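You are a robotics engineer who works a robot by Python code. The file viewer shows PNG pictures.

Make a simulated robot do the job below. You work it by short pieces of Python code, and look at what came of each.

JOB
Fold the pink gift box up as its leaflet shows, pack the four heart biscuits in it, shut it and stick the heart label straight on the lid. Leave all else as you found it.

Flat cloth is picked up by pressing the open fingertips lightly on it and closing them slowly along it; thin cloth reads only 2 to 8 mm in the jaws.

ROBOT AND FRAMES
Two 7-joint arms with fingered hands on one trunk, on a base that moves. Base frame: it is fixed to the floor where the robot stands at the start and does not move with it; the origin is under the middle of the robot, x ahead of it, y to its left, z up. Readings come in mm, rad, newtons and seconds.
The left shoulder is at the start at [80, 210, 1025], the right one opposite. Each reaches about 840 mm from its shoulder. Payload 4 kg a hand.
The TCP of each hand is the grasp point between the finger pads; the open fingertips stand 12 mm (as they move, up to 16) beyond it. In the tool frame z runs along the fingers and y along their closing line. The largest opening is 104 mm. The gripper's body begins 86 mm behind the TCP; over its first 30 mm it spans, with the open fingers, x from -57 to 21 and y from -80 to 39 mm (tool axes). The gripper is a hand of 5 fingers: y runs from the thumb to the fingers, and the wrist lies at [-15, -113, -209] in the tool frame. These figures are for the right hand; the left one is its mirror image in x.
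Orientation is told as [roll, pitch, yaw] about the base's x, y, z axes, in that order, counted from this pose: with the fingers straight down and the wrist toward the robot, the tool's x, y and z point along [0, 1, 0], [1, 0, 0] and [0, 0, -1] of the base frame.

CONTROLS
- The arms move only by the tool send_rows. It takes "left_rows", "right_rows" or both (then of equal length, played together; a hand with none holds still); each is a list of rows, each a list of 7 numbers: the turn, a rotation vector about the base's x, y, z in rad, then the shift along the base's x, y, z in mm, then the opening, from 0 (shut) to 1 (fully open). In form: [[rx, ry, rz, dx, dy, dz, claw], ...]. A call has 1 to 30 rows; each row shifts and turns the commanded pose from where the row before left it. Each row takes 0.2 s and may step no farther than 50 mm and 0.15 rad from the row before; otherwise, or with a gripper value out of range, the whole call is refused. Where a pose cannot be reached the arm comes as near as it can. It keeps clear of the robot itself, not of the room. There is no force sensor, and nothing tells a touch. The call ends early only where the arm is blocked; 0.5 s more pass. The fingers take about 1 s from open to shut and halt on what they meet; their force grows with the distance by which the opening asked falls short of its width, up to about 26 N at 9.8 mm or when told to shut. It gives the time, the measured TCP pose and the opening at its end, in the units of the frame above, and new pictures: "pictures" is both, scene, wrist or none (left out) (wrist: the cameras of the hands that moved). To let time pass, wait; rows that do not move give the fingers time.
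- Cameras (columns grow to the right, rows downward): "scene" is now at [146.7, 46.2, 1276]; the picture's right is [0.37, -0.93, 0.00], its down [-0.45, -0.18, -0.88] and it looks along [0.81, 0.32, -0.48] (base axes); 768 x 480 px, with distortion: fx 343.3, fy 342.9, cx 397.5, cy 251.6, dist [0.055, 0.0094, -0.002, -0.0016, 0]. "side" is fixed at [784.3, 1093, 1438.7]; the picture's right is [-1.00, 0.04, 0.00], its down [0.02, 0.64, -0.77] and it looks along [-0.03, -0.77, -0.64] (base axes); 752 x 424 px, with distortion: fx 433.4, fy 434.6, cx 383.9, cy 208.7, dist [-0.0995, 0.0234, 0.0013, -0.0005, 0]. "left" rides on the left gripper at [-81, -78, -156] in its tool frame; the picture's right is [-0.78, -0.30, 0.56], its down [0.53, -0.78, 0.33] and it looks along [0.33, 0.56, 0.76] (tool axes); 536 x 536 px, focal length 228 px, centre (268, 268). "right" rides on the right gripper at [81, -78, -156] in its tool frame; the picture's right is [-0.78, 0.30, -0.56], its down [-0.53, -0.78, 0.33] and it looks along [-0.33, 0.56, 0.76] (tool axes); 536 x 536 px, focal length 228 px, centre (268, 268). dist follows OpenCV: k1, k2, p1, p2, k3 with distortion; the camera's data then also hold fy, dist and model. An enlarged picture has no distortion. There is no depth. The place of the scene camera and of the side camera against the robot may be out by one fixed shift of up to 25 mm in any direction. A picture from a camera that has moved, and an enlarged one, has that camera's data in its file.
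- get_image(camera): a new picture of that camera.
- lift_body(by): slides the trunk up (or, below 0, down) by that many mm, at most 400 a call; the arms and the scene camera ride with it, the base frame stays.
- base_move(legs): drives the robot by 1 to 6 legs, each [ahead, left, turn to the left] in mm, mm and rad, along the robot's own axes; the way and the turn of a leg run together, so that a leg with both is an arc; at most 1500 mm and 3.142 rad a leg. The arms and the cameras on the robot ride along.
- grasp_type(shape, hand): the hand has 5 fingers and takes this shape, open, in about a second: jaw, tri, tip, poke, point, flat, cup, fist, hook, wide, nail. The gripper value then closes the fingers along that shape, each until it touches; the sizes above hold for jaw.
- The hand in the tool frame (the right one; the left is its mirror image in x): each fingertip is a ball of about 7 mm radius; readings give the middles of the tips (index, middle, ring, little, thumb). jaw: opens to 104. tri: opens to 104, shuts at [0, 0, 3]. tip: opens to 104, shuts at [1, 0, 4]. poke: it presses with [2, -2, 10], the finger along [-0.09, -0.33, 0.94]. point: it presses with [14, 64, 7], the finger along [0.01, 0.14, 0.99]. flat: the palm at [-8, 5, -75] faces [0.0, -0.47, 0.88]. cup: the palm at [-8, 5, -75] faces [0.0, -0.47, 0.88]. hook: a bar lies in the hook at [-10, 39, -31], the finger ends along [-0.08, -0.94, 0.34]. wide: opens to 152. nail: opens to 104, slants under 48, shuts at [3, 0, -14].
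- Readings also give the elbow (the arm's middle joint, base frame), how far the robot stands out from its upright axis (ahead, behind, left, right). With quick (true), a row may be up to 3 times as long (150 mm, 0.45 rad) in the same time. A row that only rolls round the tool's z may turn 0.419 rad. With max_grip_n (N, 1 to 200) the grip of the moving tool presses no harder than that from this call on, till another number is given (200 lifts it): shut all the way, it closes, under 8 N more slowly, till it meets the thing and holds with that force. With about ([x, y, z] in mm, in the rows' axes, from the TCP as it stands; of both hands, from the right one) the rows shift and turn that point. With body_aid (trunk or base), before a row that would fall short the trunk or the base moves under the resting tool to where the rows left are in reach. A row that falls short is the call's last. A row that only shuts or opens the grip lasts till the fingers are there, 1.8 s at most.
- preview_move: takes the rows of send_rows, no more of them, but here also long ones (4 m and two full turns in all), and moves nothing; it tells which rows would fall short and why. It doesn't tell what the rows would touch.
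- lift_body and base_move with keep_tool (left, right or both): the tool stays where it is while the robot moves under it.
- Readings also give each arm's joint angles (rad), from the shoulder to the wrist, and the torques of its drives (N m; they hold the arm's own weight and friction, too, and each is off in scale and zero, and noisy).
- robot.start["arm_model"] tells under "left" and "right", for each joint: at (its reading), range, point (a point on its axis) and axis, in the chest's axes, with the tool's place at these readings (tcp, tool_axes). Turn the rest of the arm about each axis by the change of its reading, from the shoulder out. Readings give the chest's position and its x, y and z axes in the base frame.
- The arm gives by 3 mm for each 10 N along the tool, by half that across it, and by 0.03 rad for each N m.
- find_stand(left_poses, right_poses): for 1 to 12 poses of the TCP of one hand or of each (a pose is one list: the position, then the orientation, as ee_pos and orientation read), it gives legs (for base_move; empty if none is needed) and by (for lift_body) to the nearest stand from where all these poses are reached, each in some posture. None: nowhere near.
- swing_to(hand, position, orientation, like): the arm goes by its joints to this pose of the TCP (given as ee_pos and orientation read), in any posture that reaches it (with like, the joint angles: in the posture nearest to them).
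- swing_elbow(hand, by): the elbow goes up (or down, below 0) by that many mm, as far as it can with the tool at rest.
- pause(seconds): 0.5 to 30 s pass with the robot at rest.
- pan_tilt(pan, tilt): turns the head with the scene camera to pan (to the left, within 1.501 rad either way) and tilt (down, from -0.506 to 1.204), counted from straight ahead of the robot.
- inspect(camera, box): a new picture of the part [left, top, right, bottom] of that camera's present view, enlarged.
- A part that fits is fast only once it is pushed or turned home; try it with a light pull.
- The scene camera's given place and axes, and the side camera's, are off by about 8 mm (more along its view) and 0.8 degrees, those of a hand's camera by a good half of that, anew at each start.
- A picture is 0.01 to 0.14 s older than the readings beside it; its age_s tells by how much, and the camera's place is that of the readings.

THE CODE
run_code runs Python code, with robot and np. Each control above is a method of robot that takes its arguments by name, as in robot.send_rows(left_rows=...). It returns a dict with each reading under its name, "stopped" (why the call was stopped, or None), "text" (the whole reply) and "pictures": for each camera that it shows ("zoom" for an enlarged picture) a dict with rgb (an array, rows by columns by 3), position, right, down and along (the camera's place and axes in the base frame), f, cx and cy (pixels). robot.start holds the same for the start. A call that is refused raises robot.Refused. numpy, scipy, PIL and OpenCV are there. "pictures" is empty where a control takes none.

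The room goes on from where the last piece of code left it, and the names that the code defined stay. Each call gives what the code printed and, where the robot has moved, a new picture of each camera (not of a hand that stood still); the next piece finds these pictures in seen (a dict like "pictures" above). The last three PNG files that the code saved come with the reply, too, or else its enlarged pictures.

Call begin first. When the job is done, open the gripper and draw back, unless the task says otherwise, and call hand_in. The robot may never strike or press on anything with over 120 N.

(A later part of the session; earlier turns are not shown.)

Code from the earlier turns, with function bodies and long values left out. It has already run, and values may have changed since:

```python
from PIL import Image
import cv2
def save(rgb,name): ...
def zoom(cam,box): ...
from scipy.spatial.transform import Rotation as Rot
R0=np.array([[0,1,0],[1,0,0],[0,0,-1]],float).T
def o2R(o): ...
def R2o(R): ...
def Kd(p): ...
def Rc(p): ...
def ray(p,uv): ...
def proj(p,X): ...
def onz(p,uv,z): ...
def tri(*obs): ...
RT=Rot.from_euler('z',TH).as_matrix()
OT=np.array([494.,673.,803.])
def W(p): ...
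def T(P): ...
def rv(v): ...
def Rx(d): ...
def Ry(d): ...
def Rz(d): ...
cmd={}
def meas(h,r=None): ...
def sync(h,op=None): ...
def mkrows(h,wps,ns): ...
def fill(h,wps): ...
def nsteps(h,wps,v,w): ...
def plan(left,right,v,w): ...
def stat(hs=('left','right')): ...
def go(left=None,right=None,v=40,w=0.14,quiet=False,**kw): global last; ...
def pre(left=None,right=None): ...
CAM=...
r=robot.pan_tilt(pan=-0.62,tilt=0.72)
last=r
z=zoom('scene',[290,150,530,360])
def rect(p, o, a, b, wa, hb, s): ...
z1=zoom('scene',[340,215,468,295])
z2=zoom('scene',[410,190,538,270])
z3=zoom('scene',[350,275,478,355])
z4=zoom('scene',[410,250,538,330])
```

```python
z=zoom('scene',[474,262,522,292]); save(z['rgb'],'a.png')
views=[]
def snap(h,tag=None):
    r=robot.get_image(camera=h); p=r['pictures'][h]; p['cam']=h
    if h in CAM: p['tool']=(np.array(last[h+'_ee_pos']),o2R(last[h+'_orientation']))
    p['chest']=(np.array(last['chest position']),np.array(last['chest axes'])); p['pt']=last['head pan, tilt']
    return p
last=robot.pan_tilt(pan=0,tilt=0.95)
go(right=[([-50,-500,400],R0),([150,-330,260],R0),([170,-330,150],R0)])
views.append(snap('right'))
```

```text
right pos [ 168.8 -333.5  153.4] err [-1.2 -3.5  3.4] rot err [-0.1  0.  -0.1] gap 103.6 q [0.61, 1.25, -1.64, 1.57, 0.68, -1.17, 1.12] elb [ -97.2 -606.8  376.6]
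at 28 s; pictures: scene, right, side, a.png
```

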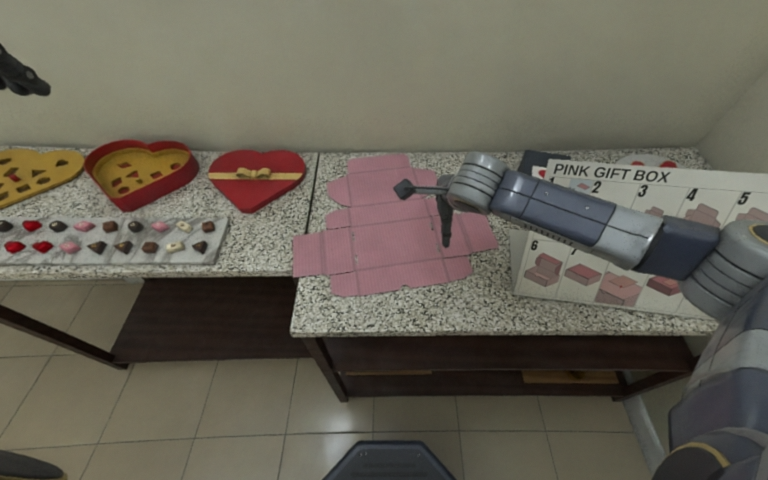

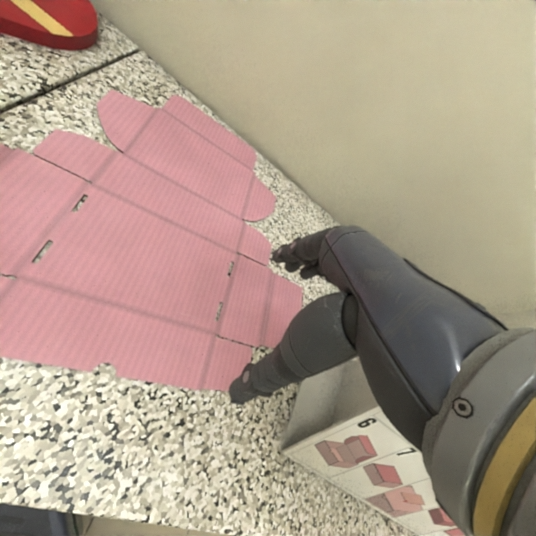

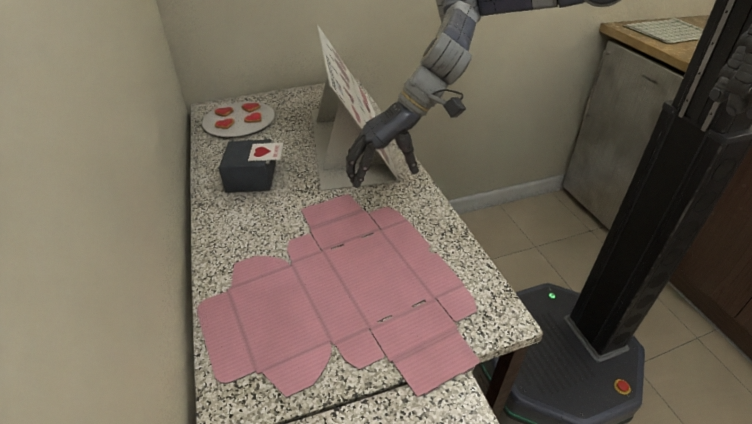

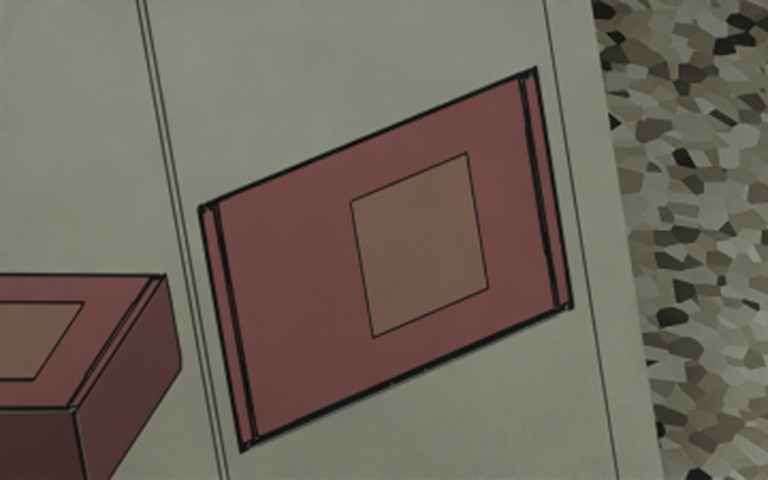

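```python
Hm=cv2.getPerspectiveTransform(np.float32([(199,207),(536,67),(573,307),(241,453)]),np.float32([(0,0),(1,0),(1,1),(0,1)]))
print(np.round(cv2.perspectiveTransform(np.float32([[(350,202),(467,153),(488,288),(373,338)]]),Hm),3).tolist())
for p_,R_ in [([200,-260,200],Rz(40)@Ry(15)@R0),([260,-200,120],Rz(70)@R0),([120,-150,120],Rz(20)@Ry(20)@R0),([130,-250,250],Rz(-15)@Rx(15)@Ry(20)@R0),([80,-300,100],Rz(30)@Ry(10)@R0)]:
    go(right=[(p_,R_)]); views.append(snap('right'))
    views.append(snap('side'))
go(right=[([50,-450,300],R0),([-80,-600,330],R0)])
views.append(snap('scene'))
go(left=[([100,0,300],R0)])
for p_,R_ in [([170,-60,150],R0),([200,-150,200],Rz(-40)@Ry(15)@R0),([260,-200,120],Rz(-70)@R0),([120,-250,120],Rz(-20)@Ry(20)@R0),([130,-150,250],Rz(15)@Rx(-15)@Ry(20)@R0),([80,-100,100],Rz(-30)@Ry(10)@R0)]:
    go(left=[(p_,R_)]); views.append(snap('left'))
go(left=[([0,100,250],R0)])
views.append(snap('scene'))
ims=[v['rgb'] for v in views if v['cam'] in CAM]
save(np.vstack([np.hstack(ims[:6]),np.hstack(ims[6:12])])[::2,::2],'a.png')
```

```text
[[[0.414000004529953, 0.2199999988079071], [0.7639999985694885, 0.22100000083446503], [0.7630000114440918, 0.7799999713897705], [0.41600000858306885, 0.7799999713897705]]]
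right pos [ 199.9 -261.5  202.3] err [-0.1 -1.5  2.3] rot err [-0.2  0.1 -0. ] gap 103.6 q [0.27, 1.44, -1.47, 1.04, 1.38, -1.21, 0.06] elb [ -41.8 -528.   427.5]
right pos [ 260.  -201.2  121. ] err [ 0.  -1.2  1. ] rot err [-0.2  0.1  0.1] gap 103.6 q [-0.02, 1.26, -1.19, 0.38, 1.66, -1.03, -1.04] elb [ -40.4 -441.6  369.5]
right pos [ 116.1 -151.4  122. ] err [-3.9 -1.4  2. ] rot err [-0.1  0.1 -0.4] gap 103.6 q [0.01, 1.33, -1.61, 1.1, 1.15, -1.22, 0.81] elb [ -30.5 -451.9  398.7]
right pos [ 129.9 -251.8  251.2] err [-0.1 -1.8  1.2] rot err [ 0.3 -0.1 -0.2] gap 103.6 q [0.46, 1.44, -1.4, 1.51, 1.21, -1.39, 1.33] elb [ -64.1 -577.6  426.5]
right pos [  78.9 -303.9  101.5] err [-1.1 -3.9  1.5] rot err [-0.2  0.3 -0. ] gap 103.6 q [0.67, 1.24, -1.8, 1.66, 0.94, -0.99, 0.64] elb [-110.8 -622.3  379.3]
right pos [ -82.9 -604.9  331.3] err [-2.9 -4.9  1.3] rot err [ 0.2 -0.  -0.1] gap 103.6 q [1.87, 1.17, -0.96, 2.19, 1.44, -1.64, 0.15] elb [-415.8 -683.3  342.6]
left pos [ 99.3  -2.1 301.3] err [-0.7 -2.1  1.3] rot err [ 0.1  0.4 -0.1] gap 103.9 q [1.0, 1.42, -1.31, 1.93, 1.02, -1.45, 0.86] elb [-174.5  248.6  424.1]
left pos [170.2 -63.6 151.9] err [ 0.2 -3.6  1.9] rot err [ 0.1  0.2 -0.1] gap 103.9 q [0.74, 1.18, -1.57, 1.59, 0.66, -1.17, 0.96] elb [-128.3  188.1  353.2]
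left pos [ 198.8 -152.2  201.1] err [-1.2 -2.2  1.1] rot err [ 0.2 -0.1  0.3] gap 103.9 q [0.34, 1.4, -1.42, 1.08, 1.34, -1.24, 0.03] elb [-48.3 106.7 414.3]
left pos [ 257.9 -202.6  121.1] err [-2.1 -2.6  1.1] rot err [ 0.1  0.1 -0.4] gap 103.9 q [0.08, 1.24, -1.17, 0.47, 1.62, -1.06, -1.05] elb [-43.8  30.7 362. ]
left pos [ 117.9 -253.6  119.9] err [-2.1 -3.6 -0.1] rot err [ 0.3 -0.2 -0.1] gap 103.9 q [0.12, 1.26, -1.55, 1.18, 1.07, -1.26, 0.77] elb [-37.7  47.6 376.3]
left pos [ 128.8 -152.1  250. ] err [-1.2 -2.1  0. ] rot err [-0.   0.   0.2] gap 103.9 q [0.55, 1.37, -1.34, 1.54, 1.17, -1.44, 1.24] elb [-80.1 161.6 404.2]
left pos [  77.5 -101.8   99.7] err [-2.5 -1.8 -0.3] rot err [ 0.3 -0.2 -0.1] gap 103.9 q [0.79, 1.16, -1.75, 1.69, 0.92, -1.03, 0.5] elb [-140.   204.3  353.8]
left pos [ -1.3  97.9 249.9] err [-1.3 -2.1 -0.1] rot err [0.2 0.1 0.3] gap 103.9 q [1.63, 1.37, -1.54, 2.19, 1.08, -1.17, 0.6] elb [-359.6  281.5  411.6]
at 56 s; pictures: scene, right, left, side, a.png
```

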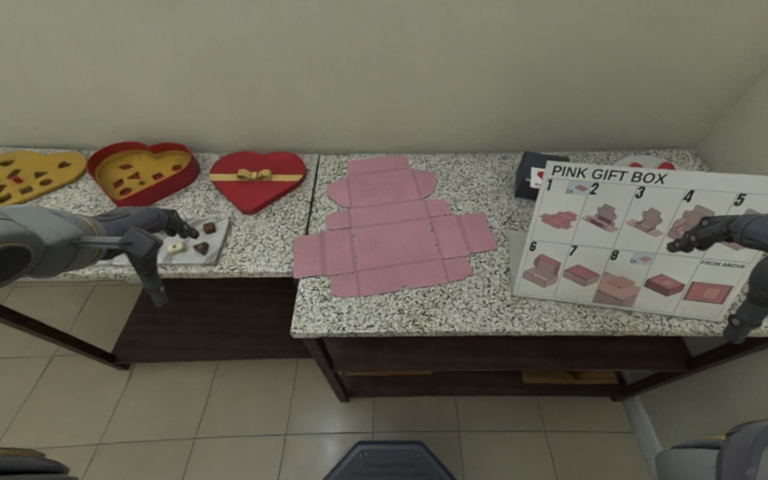

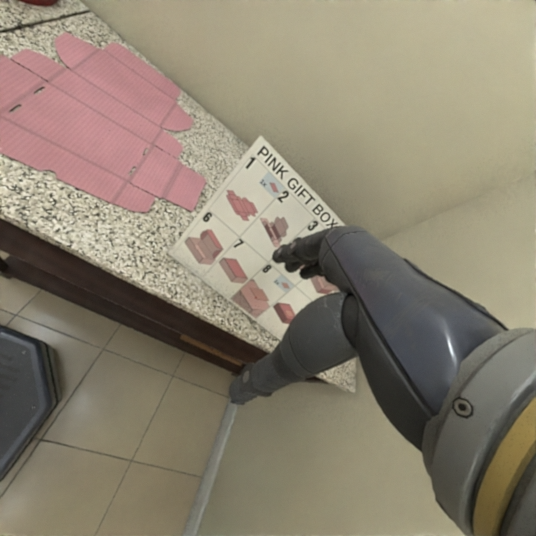

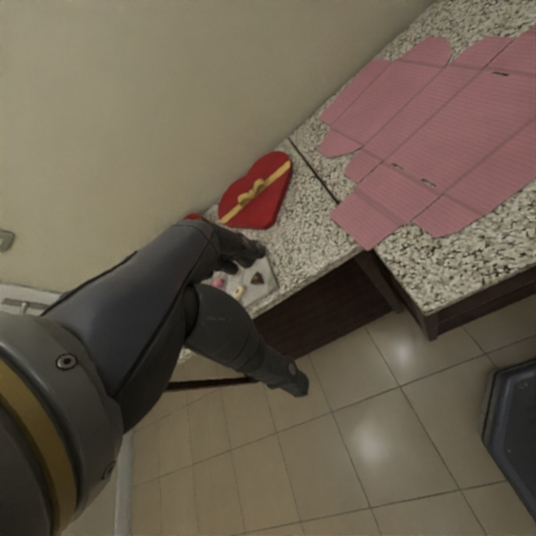

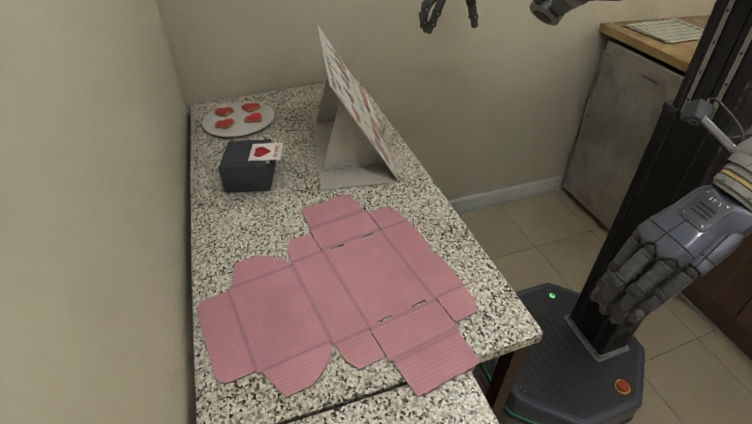

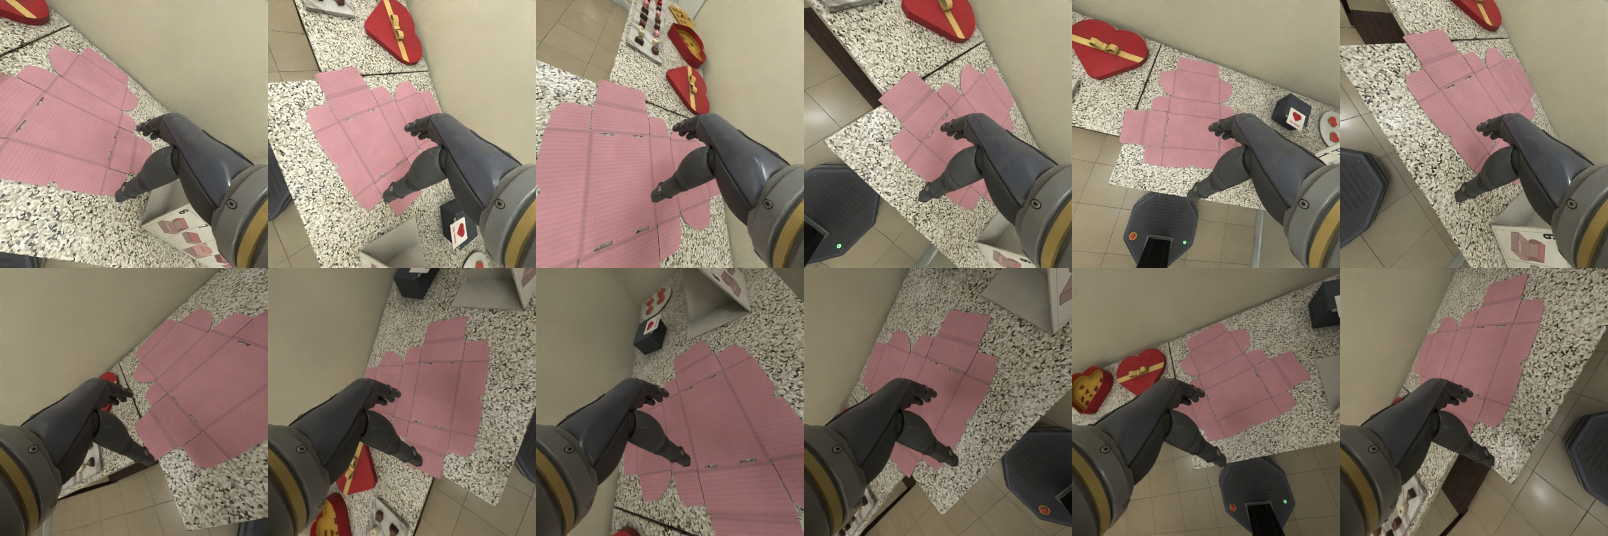

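```python
from scipy.optimize import least_squares
def top(p,w=0,u0=-20,u1=600,v0=-560,v1=100,s=1.):
    return rect(p,W([u1,v1,w]),-RT[:,1],-RT[:,0],v1-v0,u1-u0,s)
V=[v for v in views if v['cam'] in CAM]+[[v for v in views if v['cam']=='side'][0]]+[v for v in views if v['cam']=='scene']
sift=cv2.SIFT_create()
F=[]
for v in V:
    im=top(v); g=cv2.cvtColor(im,cv2.COLOR_RGB2GRAY)
    pink=(im[...,0].astype(int)-im[...,1]>20).astype(np.uint8); m=(cv2.dilate(pink,np.ones((9,9)))==0).astype(np.uint8); m[:, :110]=0; m[590:]=0; m[:40]=0
    k,d=sift.detectAndCompute(g,m); F.append((np.array([q.pt for q in k]),d))
def px2W(q): return np.array([W([600-b,100-a,0]) for a,b in q])
M=[]
bf=cv2.BFMatcher()
for i in range(len(V)):
    for j in range(i+1,len(V)):
        ms=[a for a,b in bf.knnMatch(F[i][1],F[j][1],k=2) if a.distance<0.75*b.distance]
        a=F[i][0][[m.queryIdx for m in ms]]; b=F[j][0][[m.trainIdx for m in ms]]
        if len(a)<10: continue
        ok=np.linalg.norm(a-b,axis=1)<35; a,b=a[ok],b[ok]
        if len(a)<10: continue
        H_,inl=cv2.findHomography(a,b,cv2.RANSAC,1.5); inl=inl[:,0]>0
        if inl.sum()<10: continue
        idx=np.random.permutation(np.where(inl)[0])[:40]
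        A=px2W(a[idx]);B=px2W(b[idx])
        da=(A-V[i]['position'])@Rc(V[i]).T; db=(B-V[j]['position'])@Rc(V[j]).T
        M.append((i,j,da,db))
print(len(M),[ (k,sum(1 for m in M if k in m[:2])) for k in range(len(V))])
names=['right','left','side','scene']
def campose(v,x):
    k=names.index(v['cam']); c=x[6*k:6*k+6]; R=Rc(v).T
    return v['position']+R@c[:3], R@rv(c[3:]/1000)
def res(x):
    out=[]; P=[campose(v,x) for v in V]
    P=[(p+x[27+6*i:30+6*i],rv(x[30+6*i:33+6*i]/1000)@R) for i,(p,R) in enumerate(P)]
    n=np.array([x[25]/1000,x[26]/1000,1]); c=W([250,-220,x[24]])
    for i,j,da,db in M:
        q=[]
        for k,d in ((i,da),(j,db)):
            p,R=P[k]; dd=d@R.T; q.append(p+dd*(((c-p)@n)/(dd@n))[:,None])
        out.append((q[0]-q[1])[:,:2].ravel()/1.5)
    out.append(x[:24]/np.array([5,5,5,8,8,8]*2+[20,20,20,15,15,15]*2)); out.append(x[25:27]/0.5)
    out.append(x[27:]/np.tile([.4,.4,.4,1.2,1.2,1.2],len(V)))
    return np.concatenate(out)
sol=least_squares(res,np.zeros(27+6*len(V)),loss='soft_l1'); x=sol.x
print(x[:24].reshape(4,6),x[24:27]); print(x[27:].reshape(-1,6)); print(np.std(res(x))*1.5, np.std(res(x*0))*1.5)
print(np.sqrt(np.diag(np.linalg.inv(sol.jac.T@sol.jac)))[:27])
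```

```text
105 [(0, 14), (1, 14), (2, 14), (3, 14), (4, 14), (5, 14), (6, 14), (7, 14), (8, 14), (9, 14), (10, 14), (11, 14), (12, 14), (13, 14), (14, 14)]
[[ -0.5  -1.4   0.8  -2.1   1.5   1.3]
 [ -1.5   1.9   1.3  -7.7  -4.6  -2.3]
 [  3.5 -11.5  13.8  -7.2   3.2  -4. ]
 [ 18.6  -3.1 -29.2 -15.4   3.3  -4.5]] [-2.2 -0.3  0.2]
[[ 0.  -0.4  0.1 -0.7  0.5  0.1]
 [ 0.  -0.2 -1.2 -1.3  1.1  0.4]
 [-0.4  0.5  0.6  0.8  1.   0. ]
 [-0.6  0.   0.1 -0.9 -0.7  0.6]
 [ 0.  -0.5 -1.1  0.5  0.4 -1.6]
 [-0.3  0.2  0.3  1.  -2.  -0. ]
 [ 0.3 -1.1 -0.8 -1.   2.2 -2.5]
 [ 0.2  0.  -0.2  0.5 -0.2 -1.6]
 [ 0.   0.7 -0.   0.6  1.7  0.4]
 [ 0.1  0.1  0.8  1.2 -0.5 -0.3]
 [ 0.3 -0.2  0.   0.1 -1.3  1.6]
 [-0.   0.5  0.2  0.  -0.9  2.2]
 [-0.  -0.   0.   0.   0.   0. ]
 [ 0.1 -0.  -0.  -0.1  0.1  0. ]
 [-0.1  0.   0.   0.1 -0.  -0. ]]
0.46800323921213044 9.88271328574638
[0.6 0.5 1.  1.2 1.  1.7 0.6 0.5 1.1 1.2 1.  1.7 1.3 1.2 1.7 1.5 2.  1.7 1.1 1.  1.7 1.2 1.6 1.7 1.1 0.6 0.5]
at 56 s; pictures: none, as the robot has not moved
```

```python
CAL={n:x[6*k:6*k+6].copy() for k,n in enumerate(names)}
def fix(p,cam):
    q=dict(p); c=CAL[cam]; R=Rc(p).T; q['position']=p['position']+R@c[:3]; R2=R@rv(c[3:]/1000)
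    q['right'],q['down'],q['along']=R2.T; q['cam']=cam; return q
for h in cmd: cmd[h][0]=cmd[h][0]+np.array([0,0,2.2])
OT[2]-=2.2
def pic(cam): return fix(robot.get_image(camera=cam)['pictures'][cam],cam)
def zoom(cam,box): return fix(robot.inspect(camera=cam,box=[int(b) for b in box])['pictures']['zoom'],cam)
from PIL import ImageDraw
def grid(im,u0,u1,v0,v1,s,step=50):
    I=Image.fromarray(im); d=ImageDraw.Draw(I)
    for u in range(int(np.ceil(u0/step))*step,int(u1)+1,step): d.line([(0,(u1-u)*s),(12,(u1-u)*s)],fill=(0,255,255)); d.text((14,(u1-u)*s-5),str(u),fill=(0,0,255))
    for v in range(int(np.ceil(v0/step))*step,int(v1)+1,step): d.line([((v1-v)*s,0),((v1-v)*s,12)],fill=(0,255,255)); d.text(((v1-v)*s-8,14),str(v),fill=(0,0,255))
    return np.array(I)
z=zoom('side',[190,180,500,410])
z2=zoom('scene',[280,140,520,310])
a=top(z,2,40,540,-500,40,2.); b=top(z2,2,40,540,-500,40,2.)
save(grid(a,40,540,-500,40,2),'a.png'); save(grid(b,40,540,-500,40,2),'b.png')
```

```text
at 56 s; pictures: a.png, b.png
```

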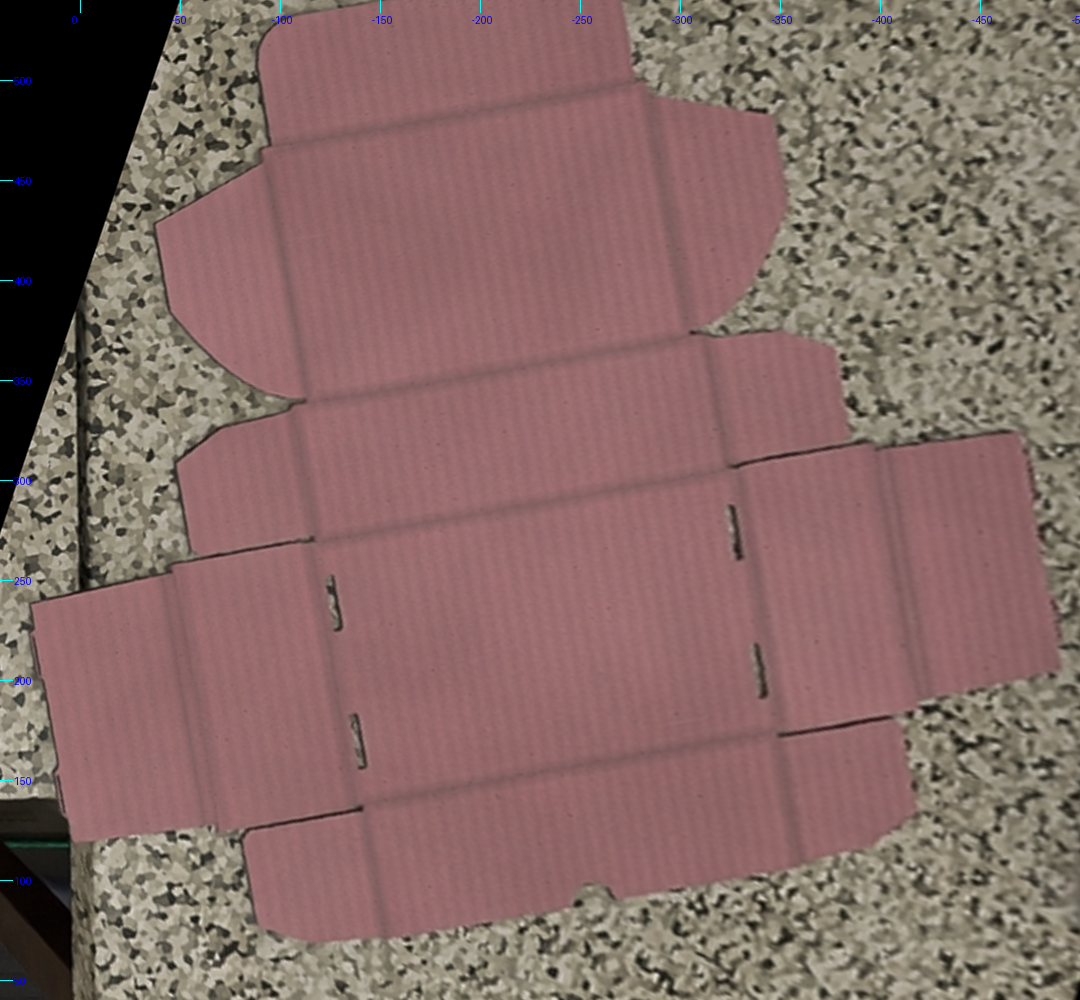

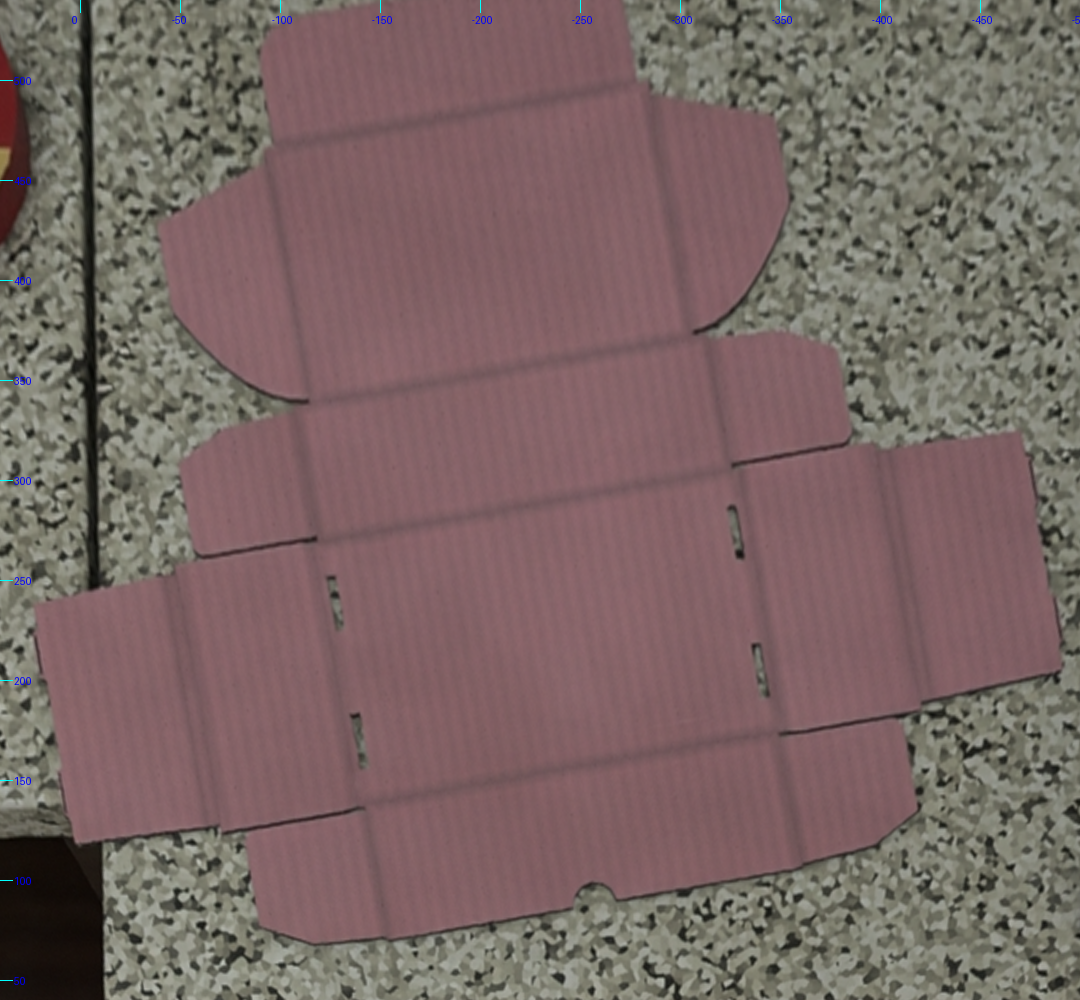

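```python
BOX=[np.array([221.6,-234.,0]),10.0]
def B(p): return BOX[0]+Rz(BOX[1])@np.array(p,float)     # box -> table
def Bi(p): return Rz(-BOX[1])@(np.array(p,float)-BOX[0])
def btop(p,w=0,u0=-150,u1=350,v0=-270,v1=270,s=2.):
    Rb=RT@Rz(BOX[1]); return grid(rect(p,W(B([u1,v1,w])),-Rb[:,1],-Rb[:,0],v1-v0,u1-u0,s),u0,u1,v0,v1,s)
save(btop(z2,2),'a.png')
def around(cam,P,half):
    p=robot.get_image(camera=cam)['pictures'][cam]; c=proj(fix(p,cam),W(P))[0]; H_,W_=p['rgb'].shape[:2]; hy=half*H_/W_
    cx=np.clip(c[0],half,W_-half); cy=np.clip(c[1],hy,H_-hy)
    return zoom(cam,[cx-half,cy-hy,cx+half,cy+hy])
save(around('side',B([0,200,0]),62)['rgb'],'b.png')
save(around('left',B([-40,200,0]),45)['rgb'],'c.png')
```

```text
at 56 s; pictures: a.png, b.png, c.png
```

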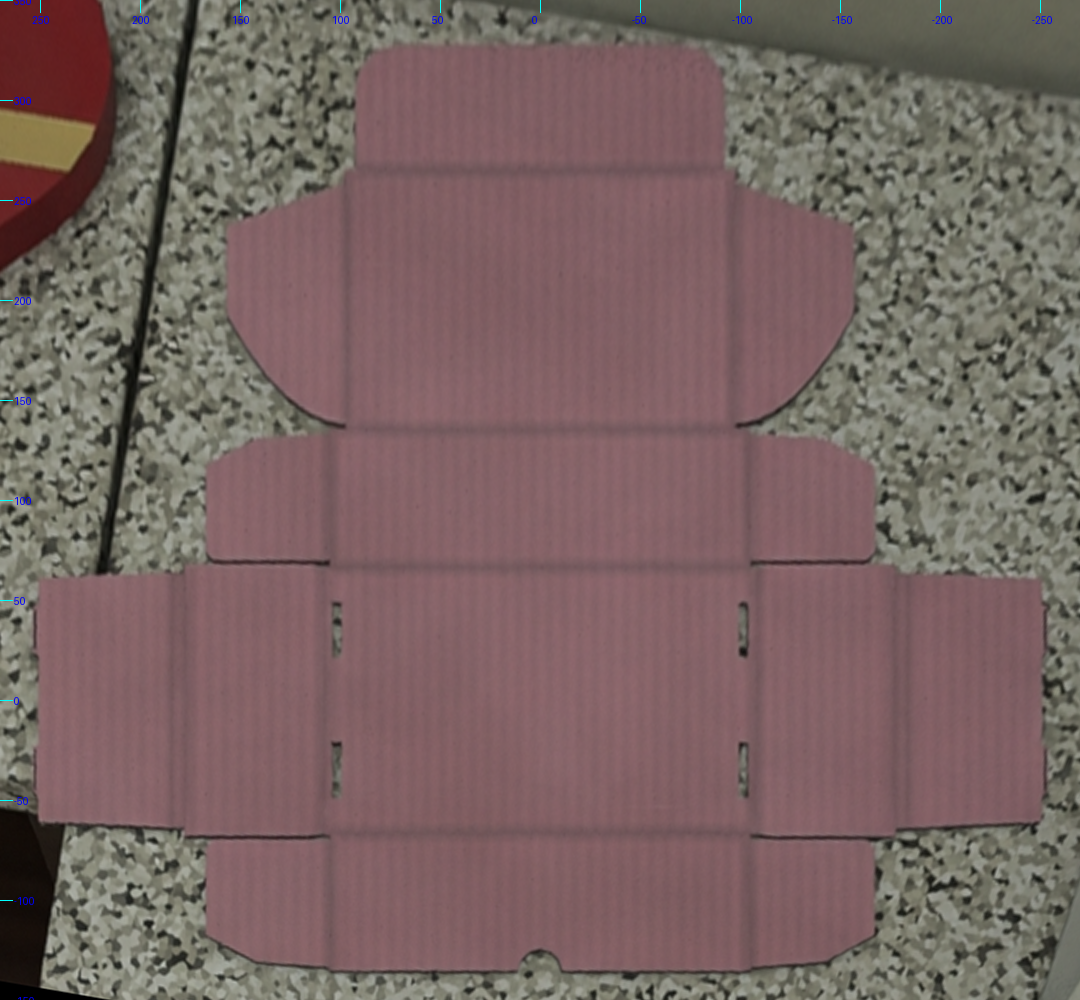

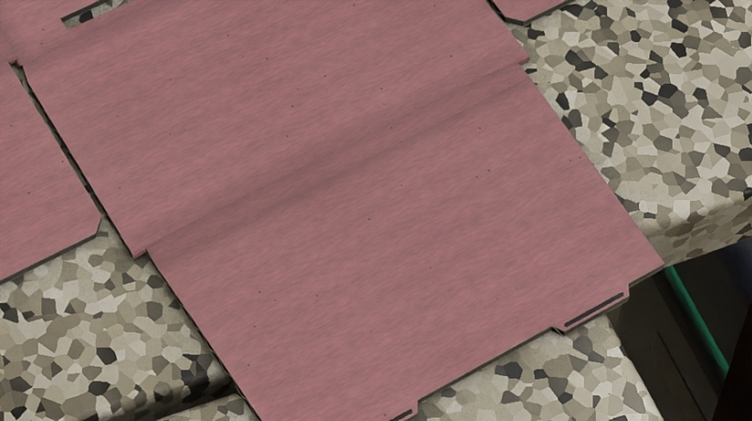

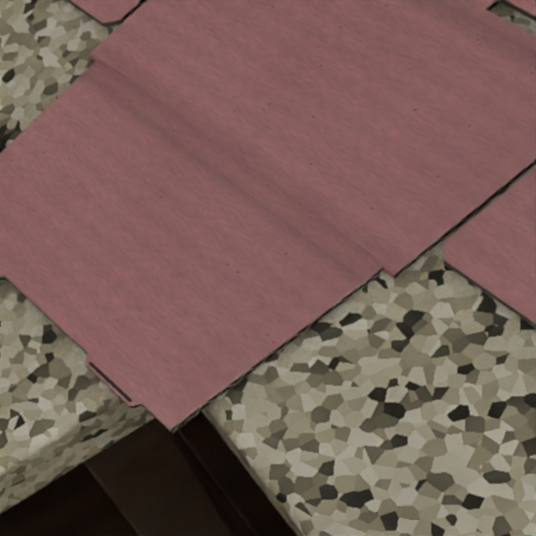

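```python
def shape(h,s):
    global last
    last=robot.grasp_type(shape=s,hand=h); cmd[h][2]=1.
def tips(h):
    p,R=meas(h); return np.array(last[h+'_fingertips'])@R.T+p
go(right=[([50,-400,250],R0),([230,-200,120],R0)])
ims=[]
for s,o in [('nail',0.45),('nail',0.2),('nail',0.0),('tip',0.3),('poke',1),('point',1),('flat',1),('hook',1),('jaw',0)]:
    if last['right_shape']!=s: shape('right',s)
    go(right=[(None,None,o)],quiet=True); last=robot.pause(seconds=0.5)
    print(s,o,last['right_finger_gap'],last['right_fingertips'],meas('right')[0])
    ims.append(around('side',[210,-200,170],75)['rgb'][:,120:640])
save(np.vstack([np.hstack(ims[i:i+3]) for i in (0,3,6)]),'a.png')
```

```text
right pos [ 230.1 -203.1  123.1] err [ 0.1 -3.1  3.1] rot err [ 0.1  0.2 -0. ] gap 103.6 q [0.07, 1.11, -1.33, 1.03, 0.51, -1.15, 1.04] elb [ -58.3 -465.2  337. ]
nail 0.45 46.4 [[0.9, 29.6, -15.0], [-8.7, -3.7, -46.2], [-25.0, -6.2, -55.2], [-37.0, -7.7, -62.0], [0.9, -30.6, -14.4]] [ 228.7 -203.2  123.3]
nail 0.2 19.8 [[1.9, 18.5, -12.8], [-8.7, -3.7, -46.2], [-25.0, -6.2, -55.2], [-37.0, -7.7, -62.0], [2.2, -18.1, -14.4]] [ 228.7 -203.2  123.3]
nail 0.0 0.0 [[5.1, 3.2, -13.9], [-8.6, -3.8, -51.4], [-24.9, -7.0, -59.9], [-36.3, -8.3, -65.3], [2.8, -5.9, -15.5]] [ 228.7 -203.2  123.3]
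tip 0.3 31.7 [[-0.3, 22.4, 3.9], [-10.1, -4.7, -46.5], [-25.5, -7.1, -55.1], [-36.2, -8.4, -62.3], [-0.6, -23.5, 3.3]] [ 228.7 -203.2  123.3]
poke 1 0.0 [[2.5, -0.5, 2.8], [-8.5, -4.5, -46.4], [-25.0, -7.2, -53.8], [-37.1, -9.2, -60.6], [5.6, -3.0, -42.0]] [ 228.9 -203.2  123.5]
point 1 0.0 [[13.7, 61.5, -0.3], [-8.7, -6.8, -57.2], [-24.6, -10.4, -64.0], [-36.6, -9.3, -65.2], [18.5, 30.3, -26.7]] [ 228.9 -203.2  123.5]
flat 1 96.1 [[12.4, 96.1, -24.5], [-11.5, 105.9, -19.3], [-31.7, 97.0, -23.9], [-54.9, 76.3, -35.7], [40.2, 55.3, -47.1]] [ 228.9 -203.2  123.5]
hook 1 40.0 [[7.8, 33.3, -17.2], [-10.1, 37.2, -10.9], [-27.6, 31.1, -14.9], [-47.7, 20.7, -30.6], [50.1, 48.3, -42.1]] [ 228.9 -203.2  123.5]
jaw 0 0.0 [[6.8, 5.3, 5.6], [-10.4, 2.0, 2.2], [-27.5, 3.6, -0.2], [-43.4, 5.9, -12.0], [-1.0, -0.6, 1.0]] [ 228.9 -203.2  123.5]
at 84 s; pictures: scene, right, side, a.png
```

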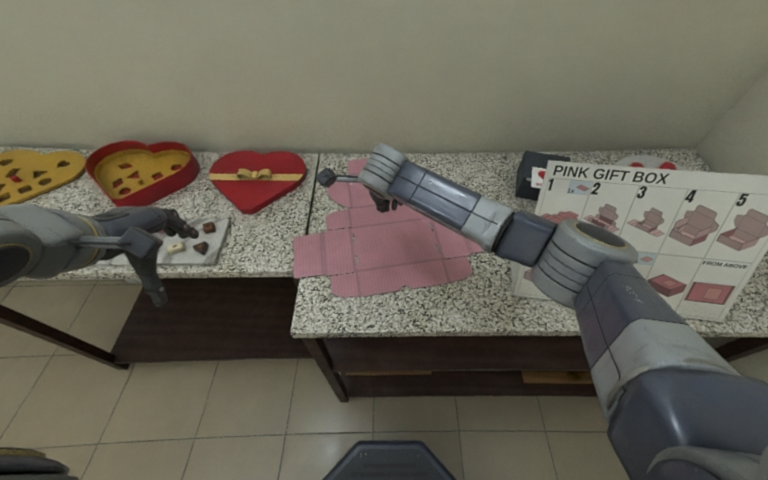

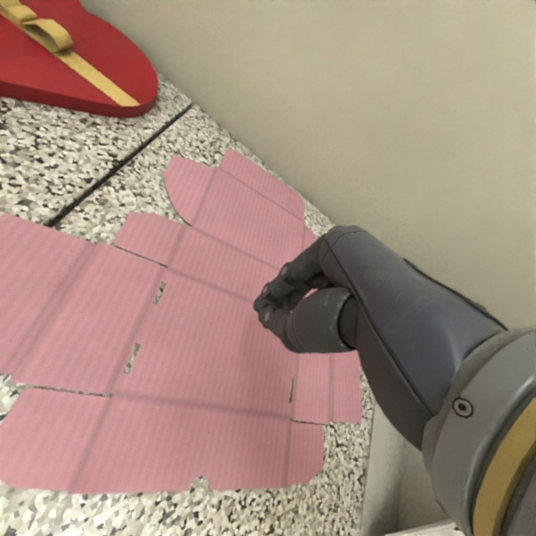

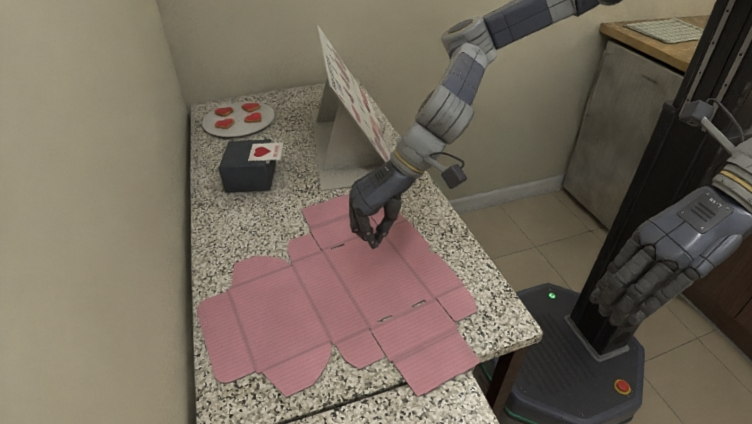

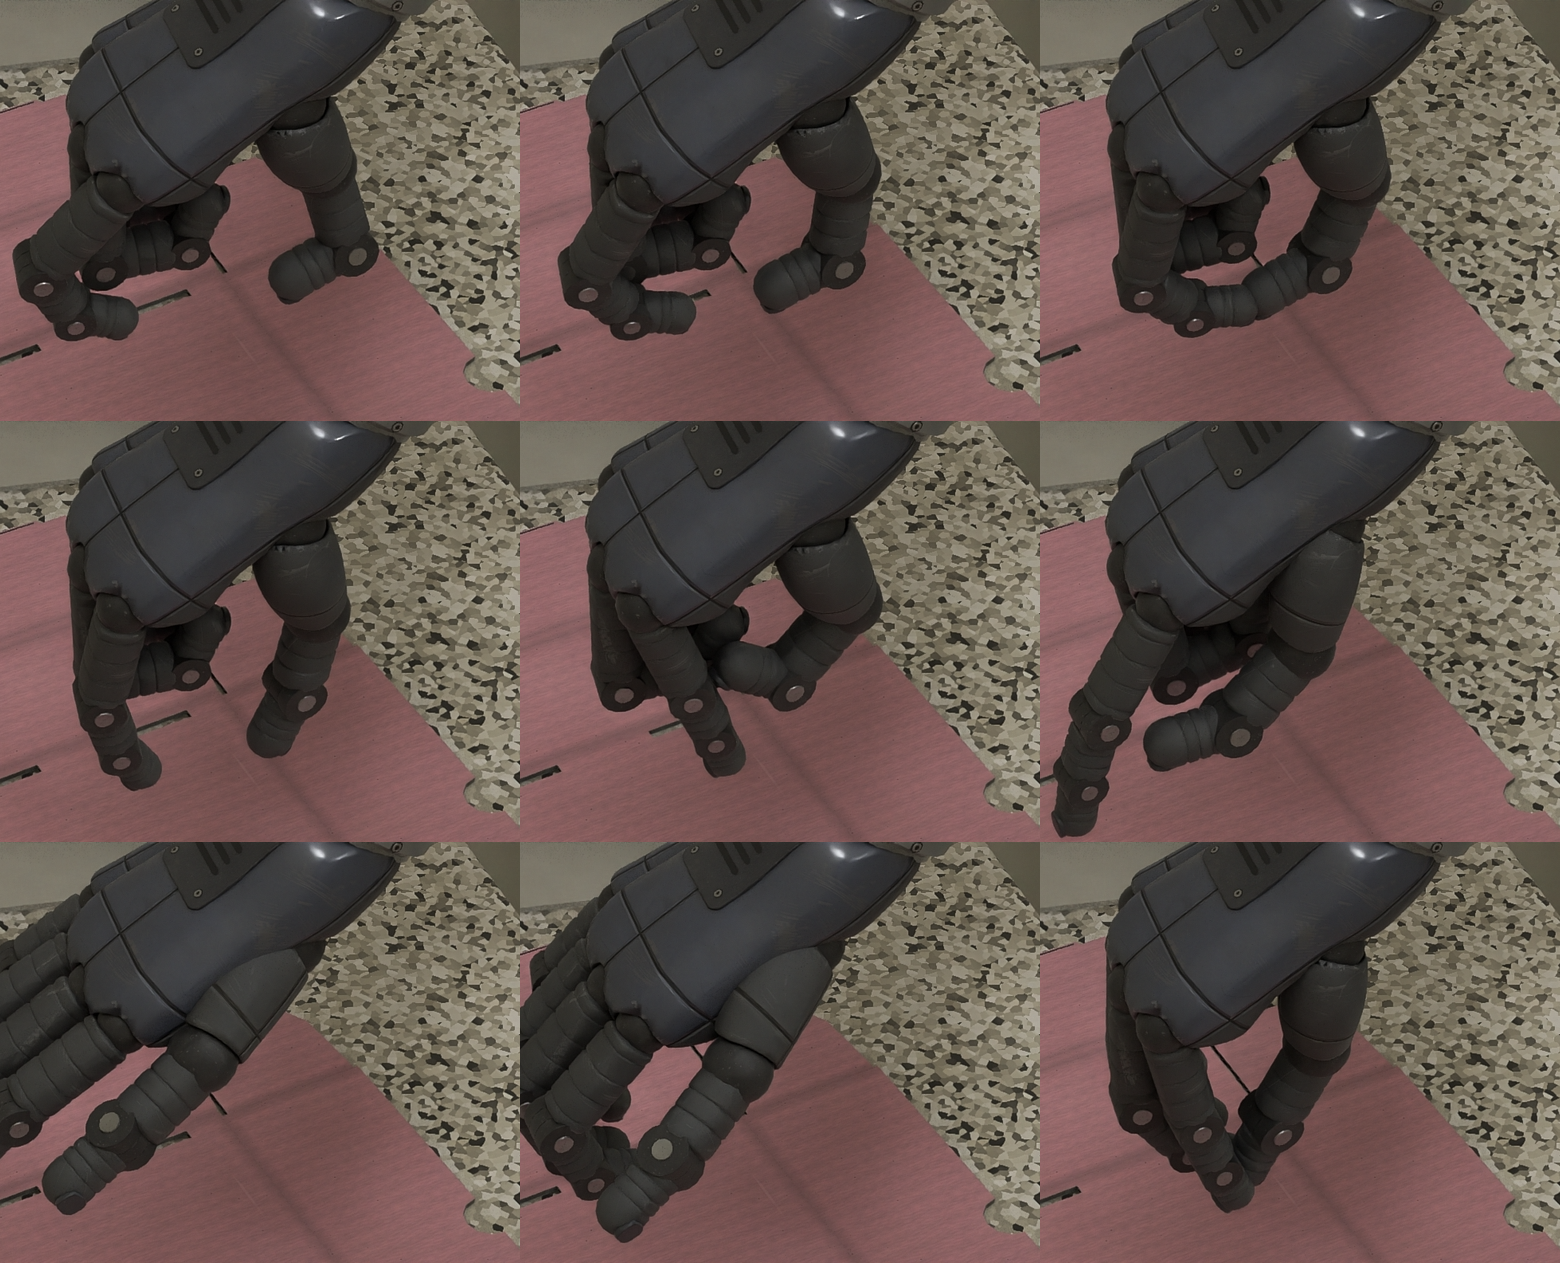

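```python
cmd['right'][0]+=np.array([-1.3,-2.7,1.9]); cmd['left'][0]+=np.array([-1.3,-2.5,0.6])
sc=[fix(v,'scene') for v in views if v['cam']=='scene'][-1]
save(grid(top(sc,0,-100,620,-1150,500,0.9),-100,620,-1150,500,0.9,100),'a.png')
sd=fix([v for v in views if v['cam']=='side'][0],'side')
for k,a,b in [('leaf topL',(548,161),(318,26)),('leaf botL',(512,294),(399,181))]:
    X,e=tri((sc,a),(sd,b)); print(k,T(X),e)
AM=robot.start['arm_model']
def fk(h,q,r=None):
    r=r or last; m=AM[h]; R=np.eye(3); t=np.zeros(3); pts=[];axs=[]
    for i in range(7):
        p=R@np.array(m['point'][i])+t; a=R@np.array(m['axis'][i]); a/=np.linalg.norm(a); pts.append(p); axs.append(a)
        Q=rv(a*(q[i]-m['at'][i])); R=Q@R; t=Q@(t-p)+p
    C=np.array(r['chest axes']).T; c=np.array(r['chest position'])
    P=np.array([T(c+C@p) for p in pts+[R@np.array(m['tcp'])+t]])
    return P,RT.T@C@R@np.array(m['tool_axes']).T,np.array(axs)@(RT.T@C).T
for h in ('left','right'):
    P,R_,_=fk(h,last[h+'_joint angles']); print(P,meas(h)[0],np.degrees(Rot.from_matrix(R_@meas(h)[1].T).as_rotvec()))
```

```text
leaf topL [ 209.6 -518.8  339.4] [52.9, 52.9]
leaf botL [  75.6 -500.2    3.6] [1.8, 1.8]
[[-320.1   -8.6  544.5]
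 [-320.1   -8.6  474.5]
 [-325.6   79.6  457.2]
 [-358.3  283.9  416. ]
 [-288.1  217.3  432.5]
 [-116.4  111.4  462. ]
 [ -74.3  111.7  406.2]
 [  -2.8   97.4  252.8]] [ -1.1  97.8 252.6] [-0.  -0.1  0. ]
[[-321.  -428.6  544.5]
 [-321.  -428.6  474.5]
 [-240.6 -434.4  434.5]
 [ -56.5 -467.1  336.8]
 [ -10.9 -380.4  342.4]
 [ 114.6 -219.9  333.4]
 [ 156.6 -220.   277.5]
 [ 227.8 -204.8  124.1]] [ 228.9 -203.2  123.5] [ 0.  -0.2  0.1]
at 84 s; pictures: a.png
```

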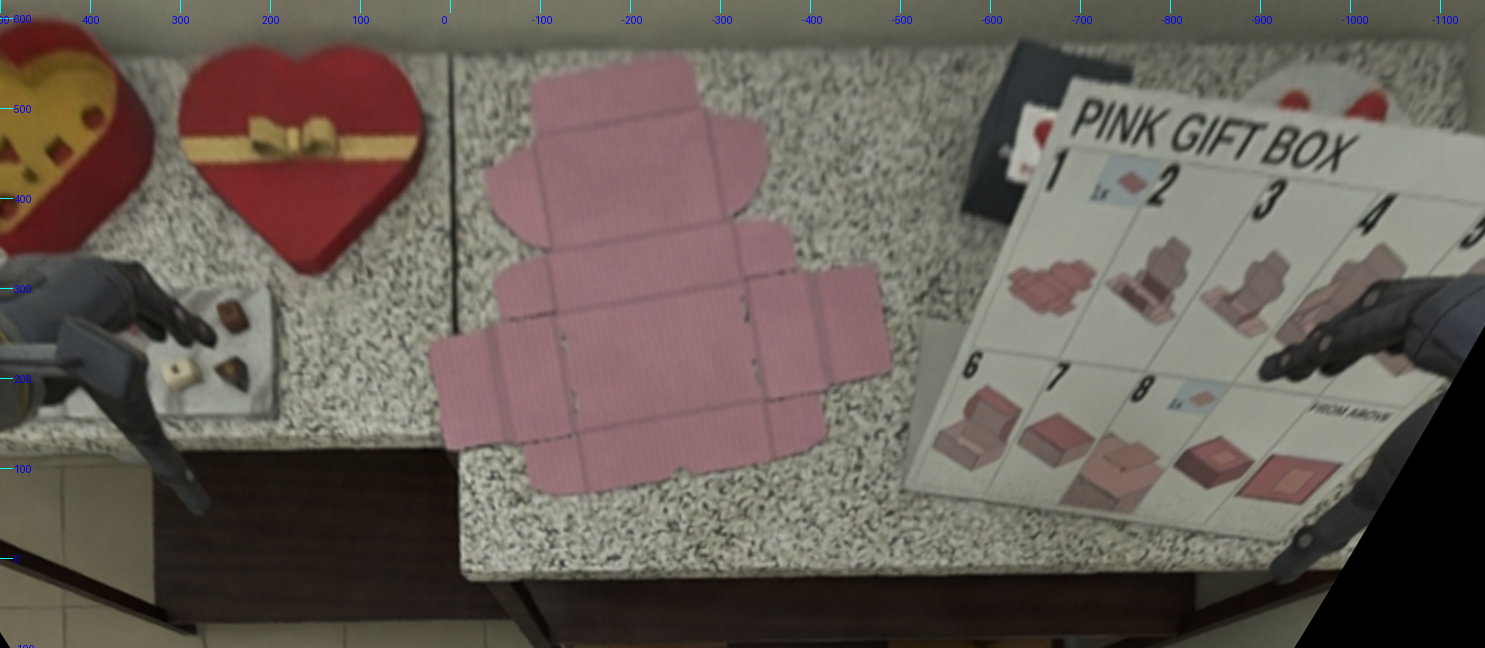

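```python
def RB(yaw=0,pitch=0,roll=0): return Rz(BOX[1]+yaw)@Ry(pitch)@Rx(roll)@R0
def force(h,tau0):
    P,_,A=fk(h,last[h+'_joint angles']); J=np.cross(A,(P[7]-P[:7])/1000)
    return np.linalg.lstsq(J,-(np.array(last[h+'_joint torques'])-tau0),rcond=None)[0]
go(right=[(B([-200,-60,120]),RB(0),1)])
shape('right','nail'); shape('left','poke')
pre(left=[(B([30,60,100]),RB(-90)),(B([30,60,10]),RB(-90))])
go(left=[(B([30,60,120]),RB(-90)),(B([30,60,25]),RB(-90))])
tau0=None
for w_ in [19,16,14,12,10,8]:
    go(left=[(B([30,60,w_]),)],quiet=True)
    if tau0 is None: tau0=np.array(last['left_joint torques'])
    print(w_,Bi(meas('left')[0]),last['left_fingertips'][0],Bi(tips('left')[0]),force('left',tau0))
```

```text
right pos [  35.2 -327.8  120.3] err [0.2 0.  0.3] rot err [0.3 0.  0. ] gap 94.8 q [0.96, 0.88, -1.8, 1.99, 0.34, -1.27, 0.96] elb [-203.6 -631.2  290.2]
left hand would fall short: row 2 (row 2: joint 4 at its end (1 is at the shoulder); short by 34.0 mm and 0.0 rad; the last pose is in reach with the trunk moved by -50.0 mm; with body_aid the robot looks for a place from which the rows are in reach)
left fingertips at the last pose, as now bent (base frame): [[773.0, 577.0, 808.0], [780.0, 586.0, 854.0], [792.0, 598.0, 862.0], [804.0, 604.0, 871.0], [765.0, 576.0, 851.0]]
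STOP None ['left hand out of reach, approached as far as the arm can: row 13 (row 13: joint 4 at its end (1 is at the shoulder); short by 22.0 mm and 0.0 rad)']
left pos [ 244.6 -169.9   46.2] err [0. 0. 0.] rot err [0. 0. 0.] gap 0.1 q [-0.06, 1.19, -1.17, 0.05, 1.86, -1.11, -1.58] elb [-44.5  -5.9 357.3]
Traceback (most recent call last):
  File "code19", line 9, in <module>
    go(left=[(B([30,60,120]),RB(-90)),(B([30,60,25]),RB(-90))])
    ~~^^^^^^^^^^^^^^^^^^^^^^^^^^^^^^^^^^^^^^^^^^^^^^^^^^^^^^^^^
  File "code8", line 53, in go
    stat(H); raise RuntimeError('stopped')
             ^^^^^^^^^^^^^^^^^^^^^^^^^^^^^
RuntimeError: stopped
at 92 s; pictures: scene, right, left, side
```

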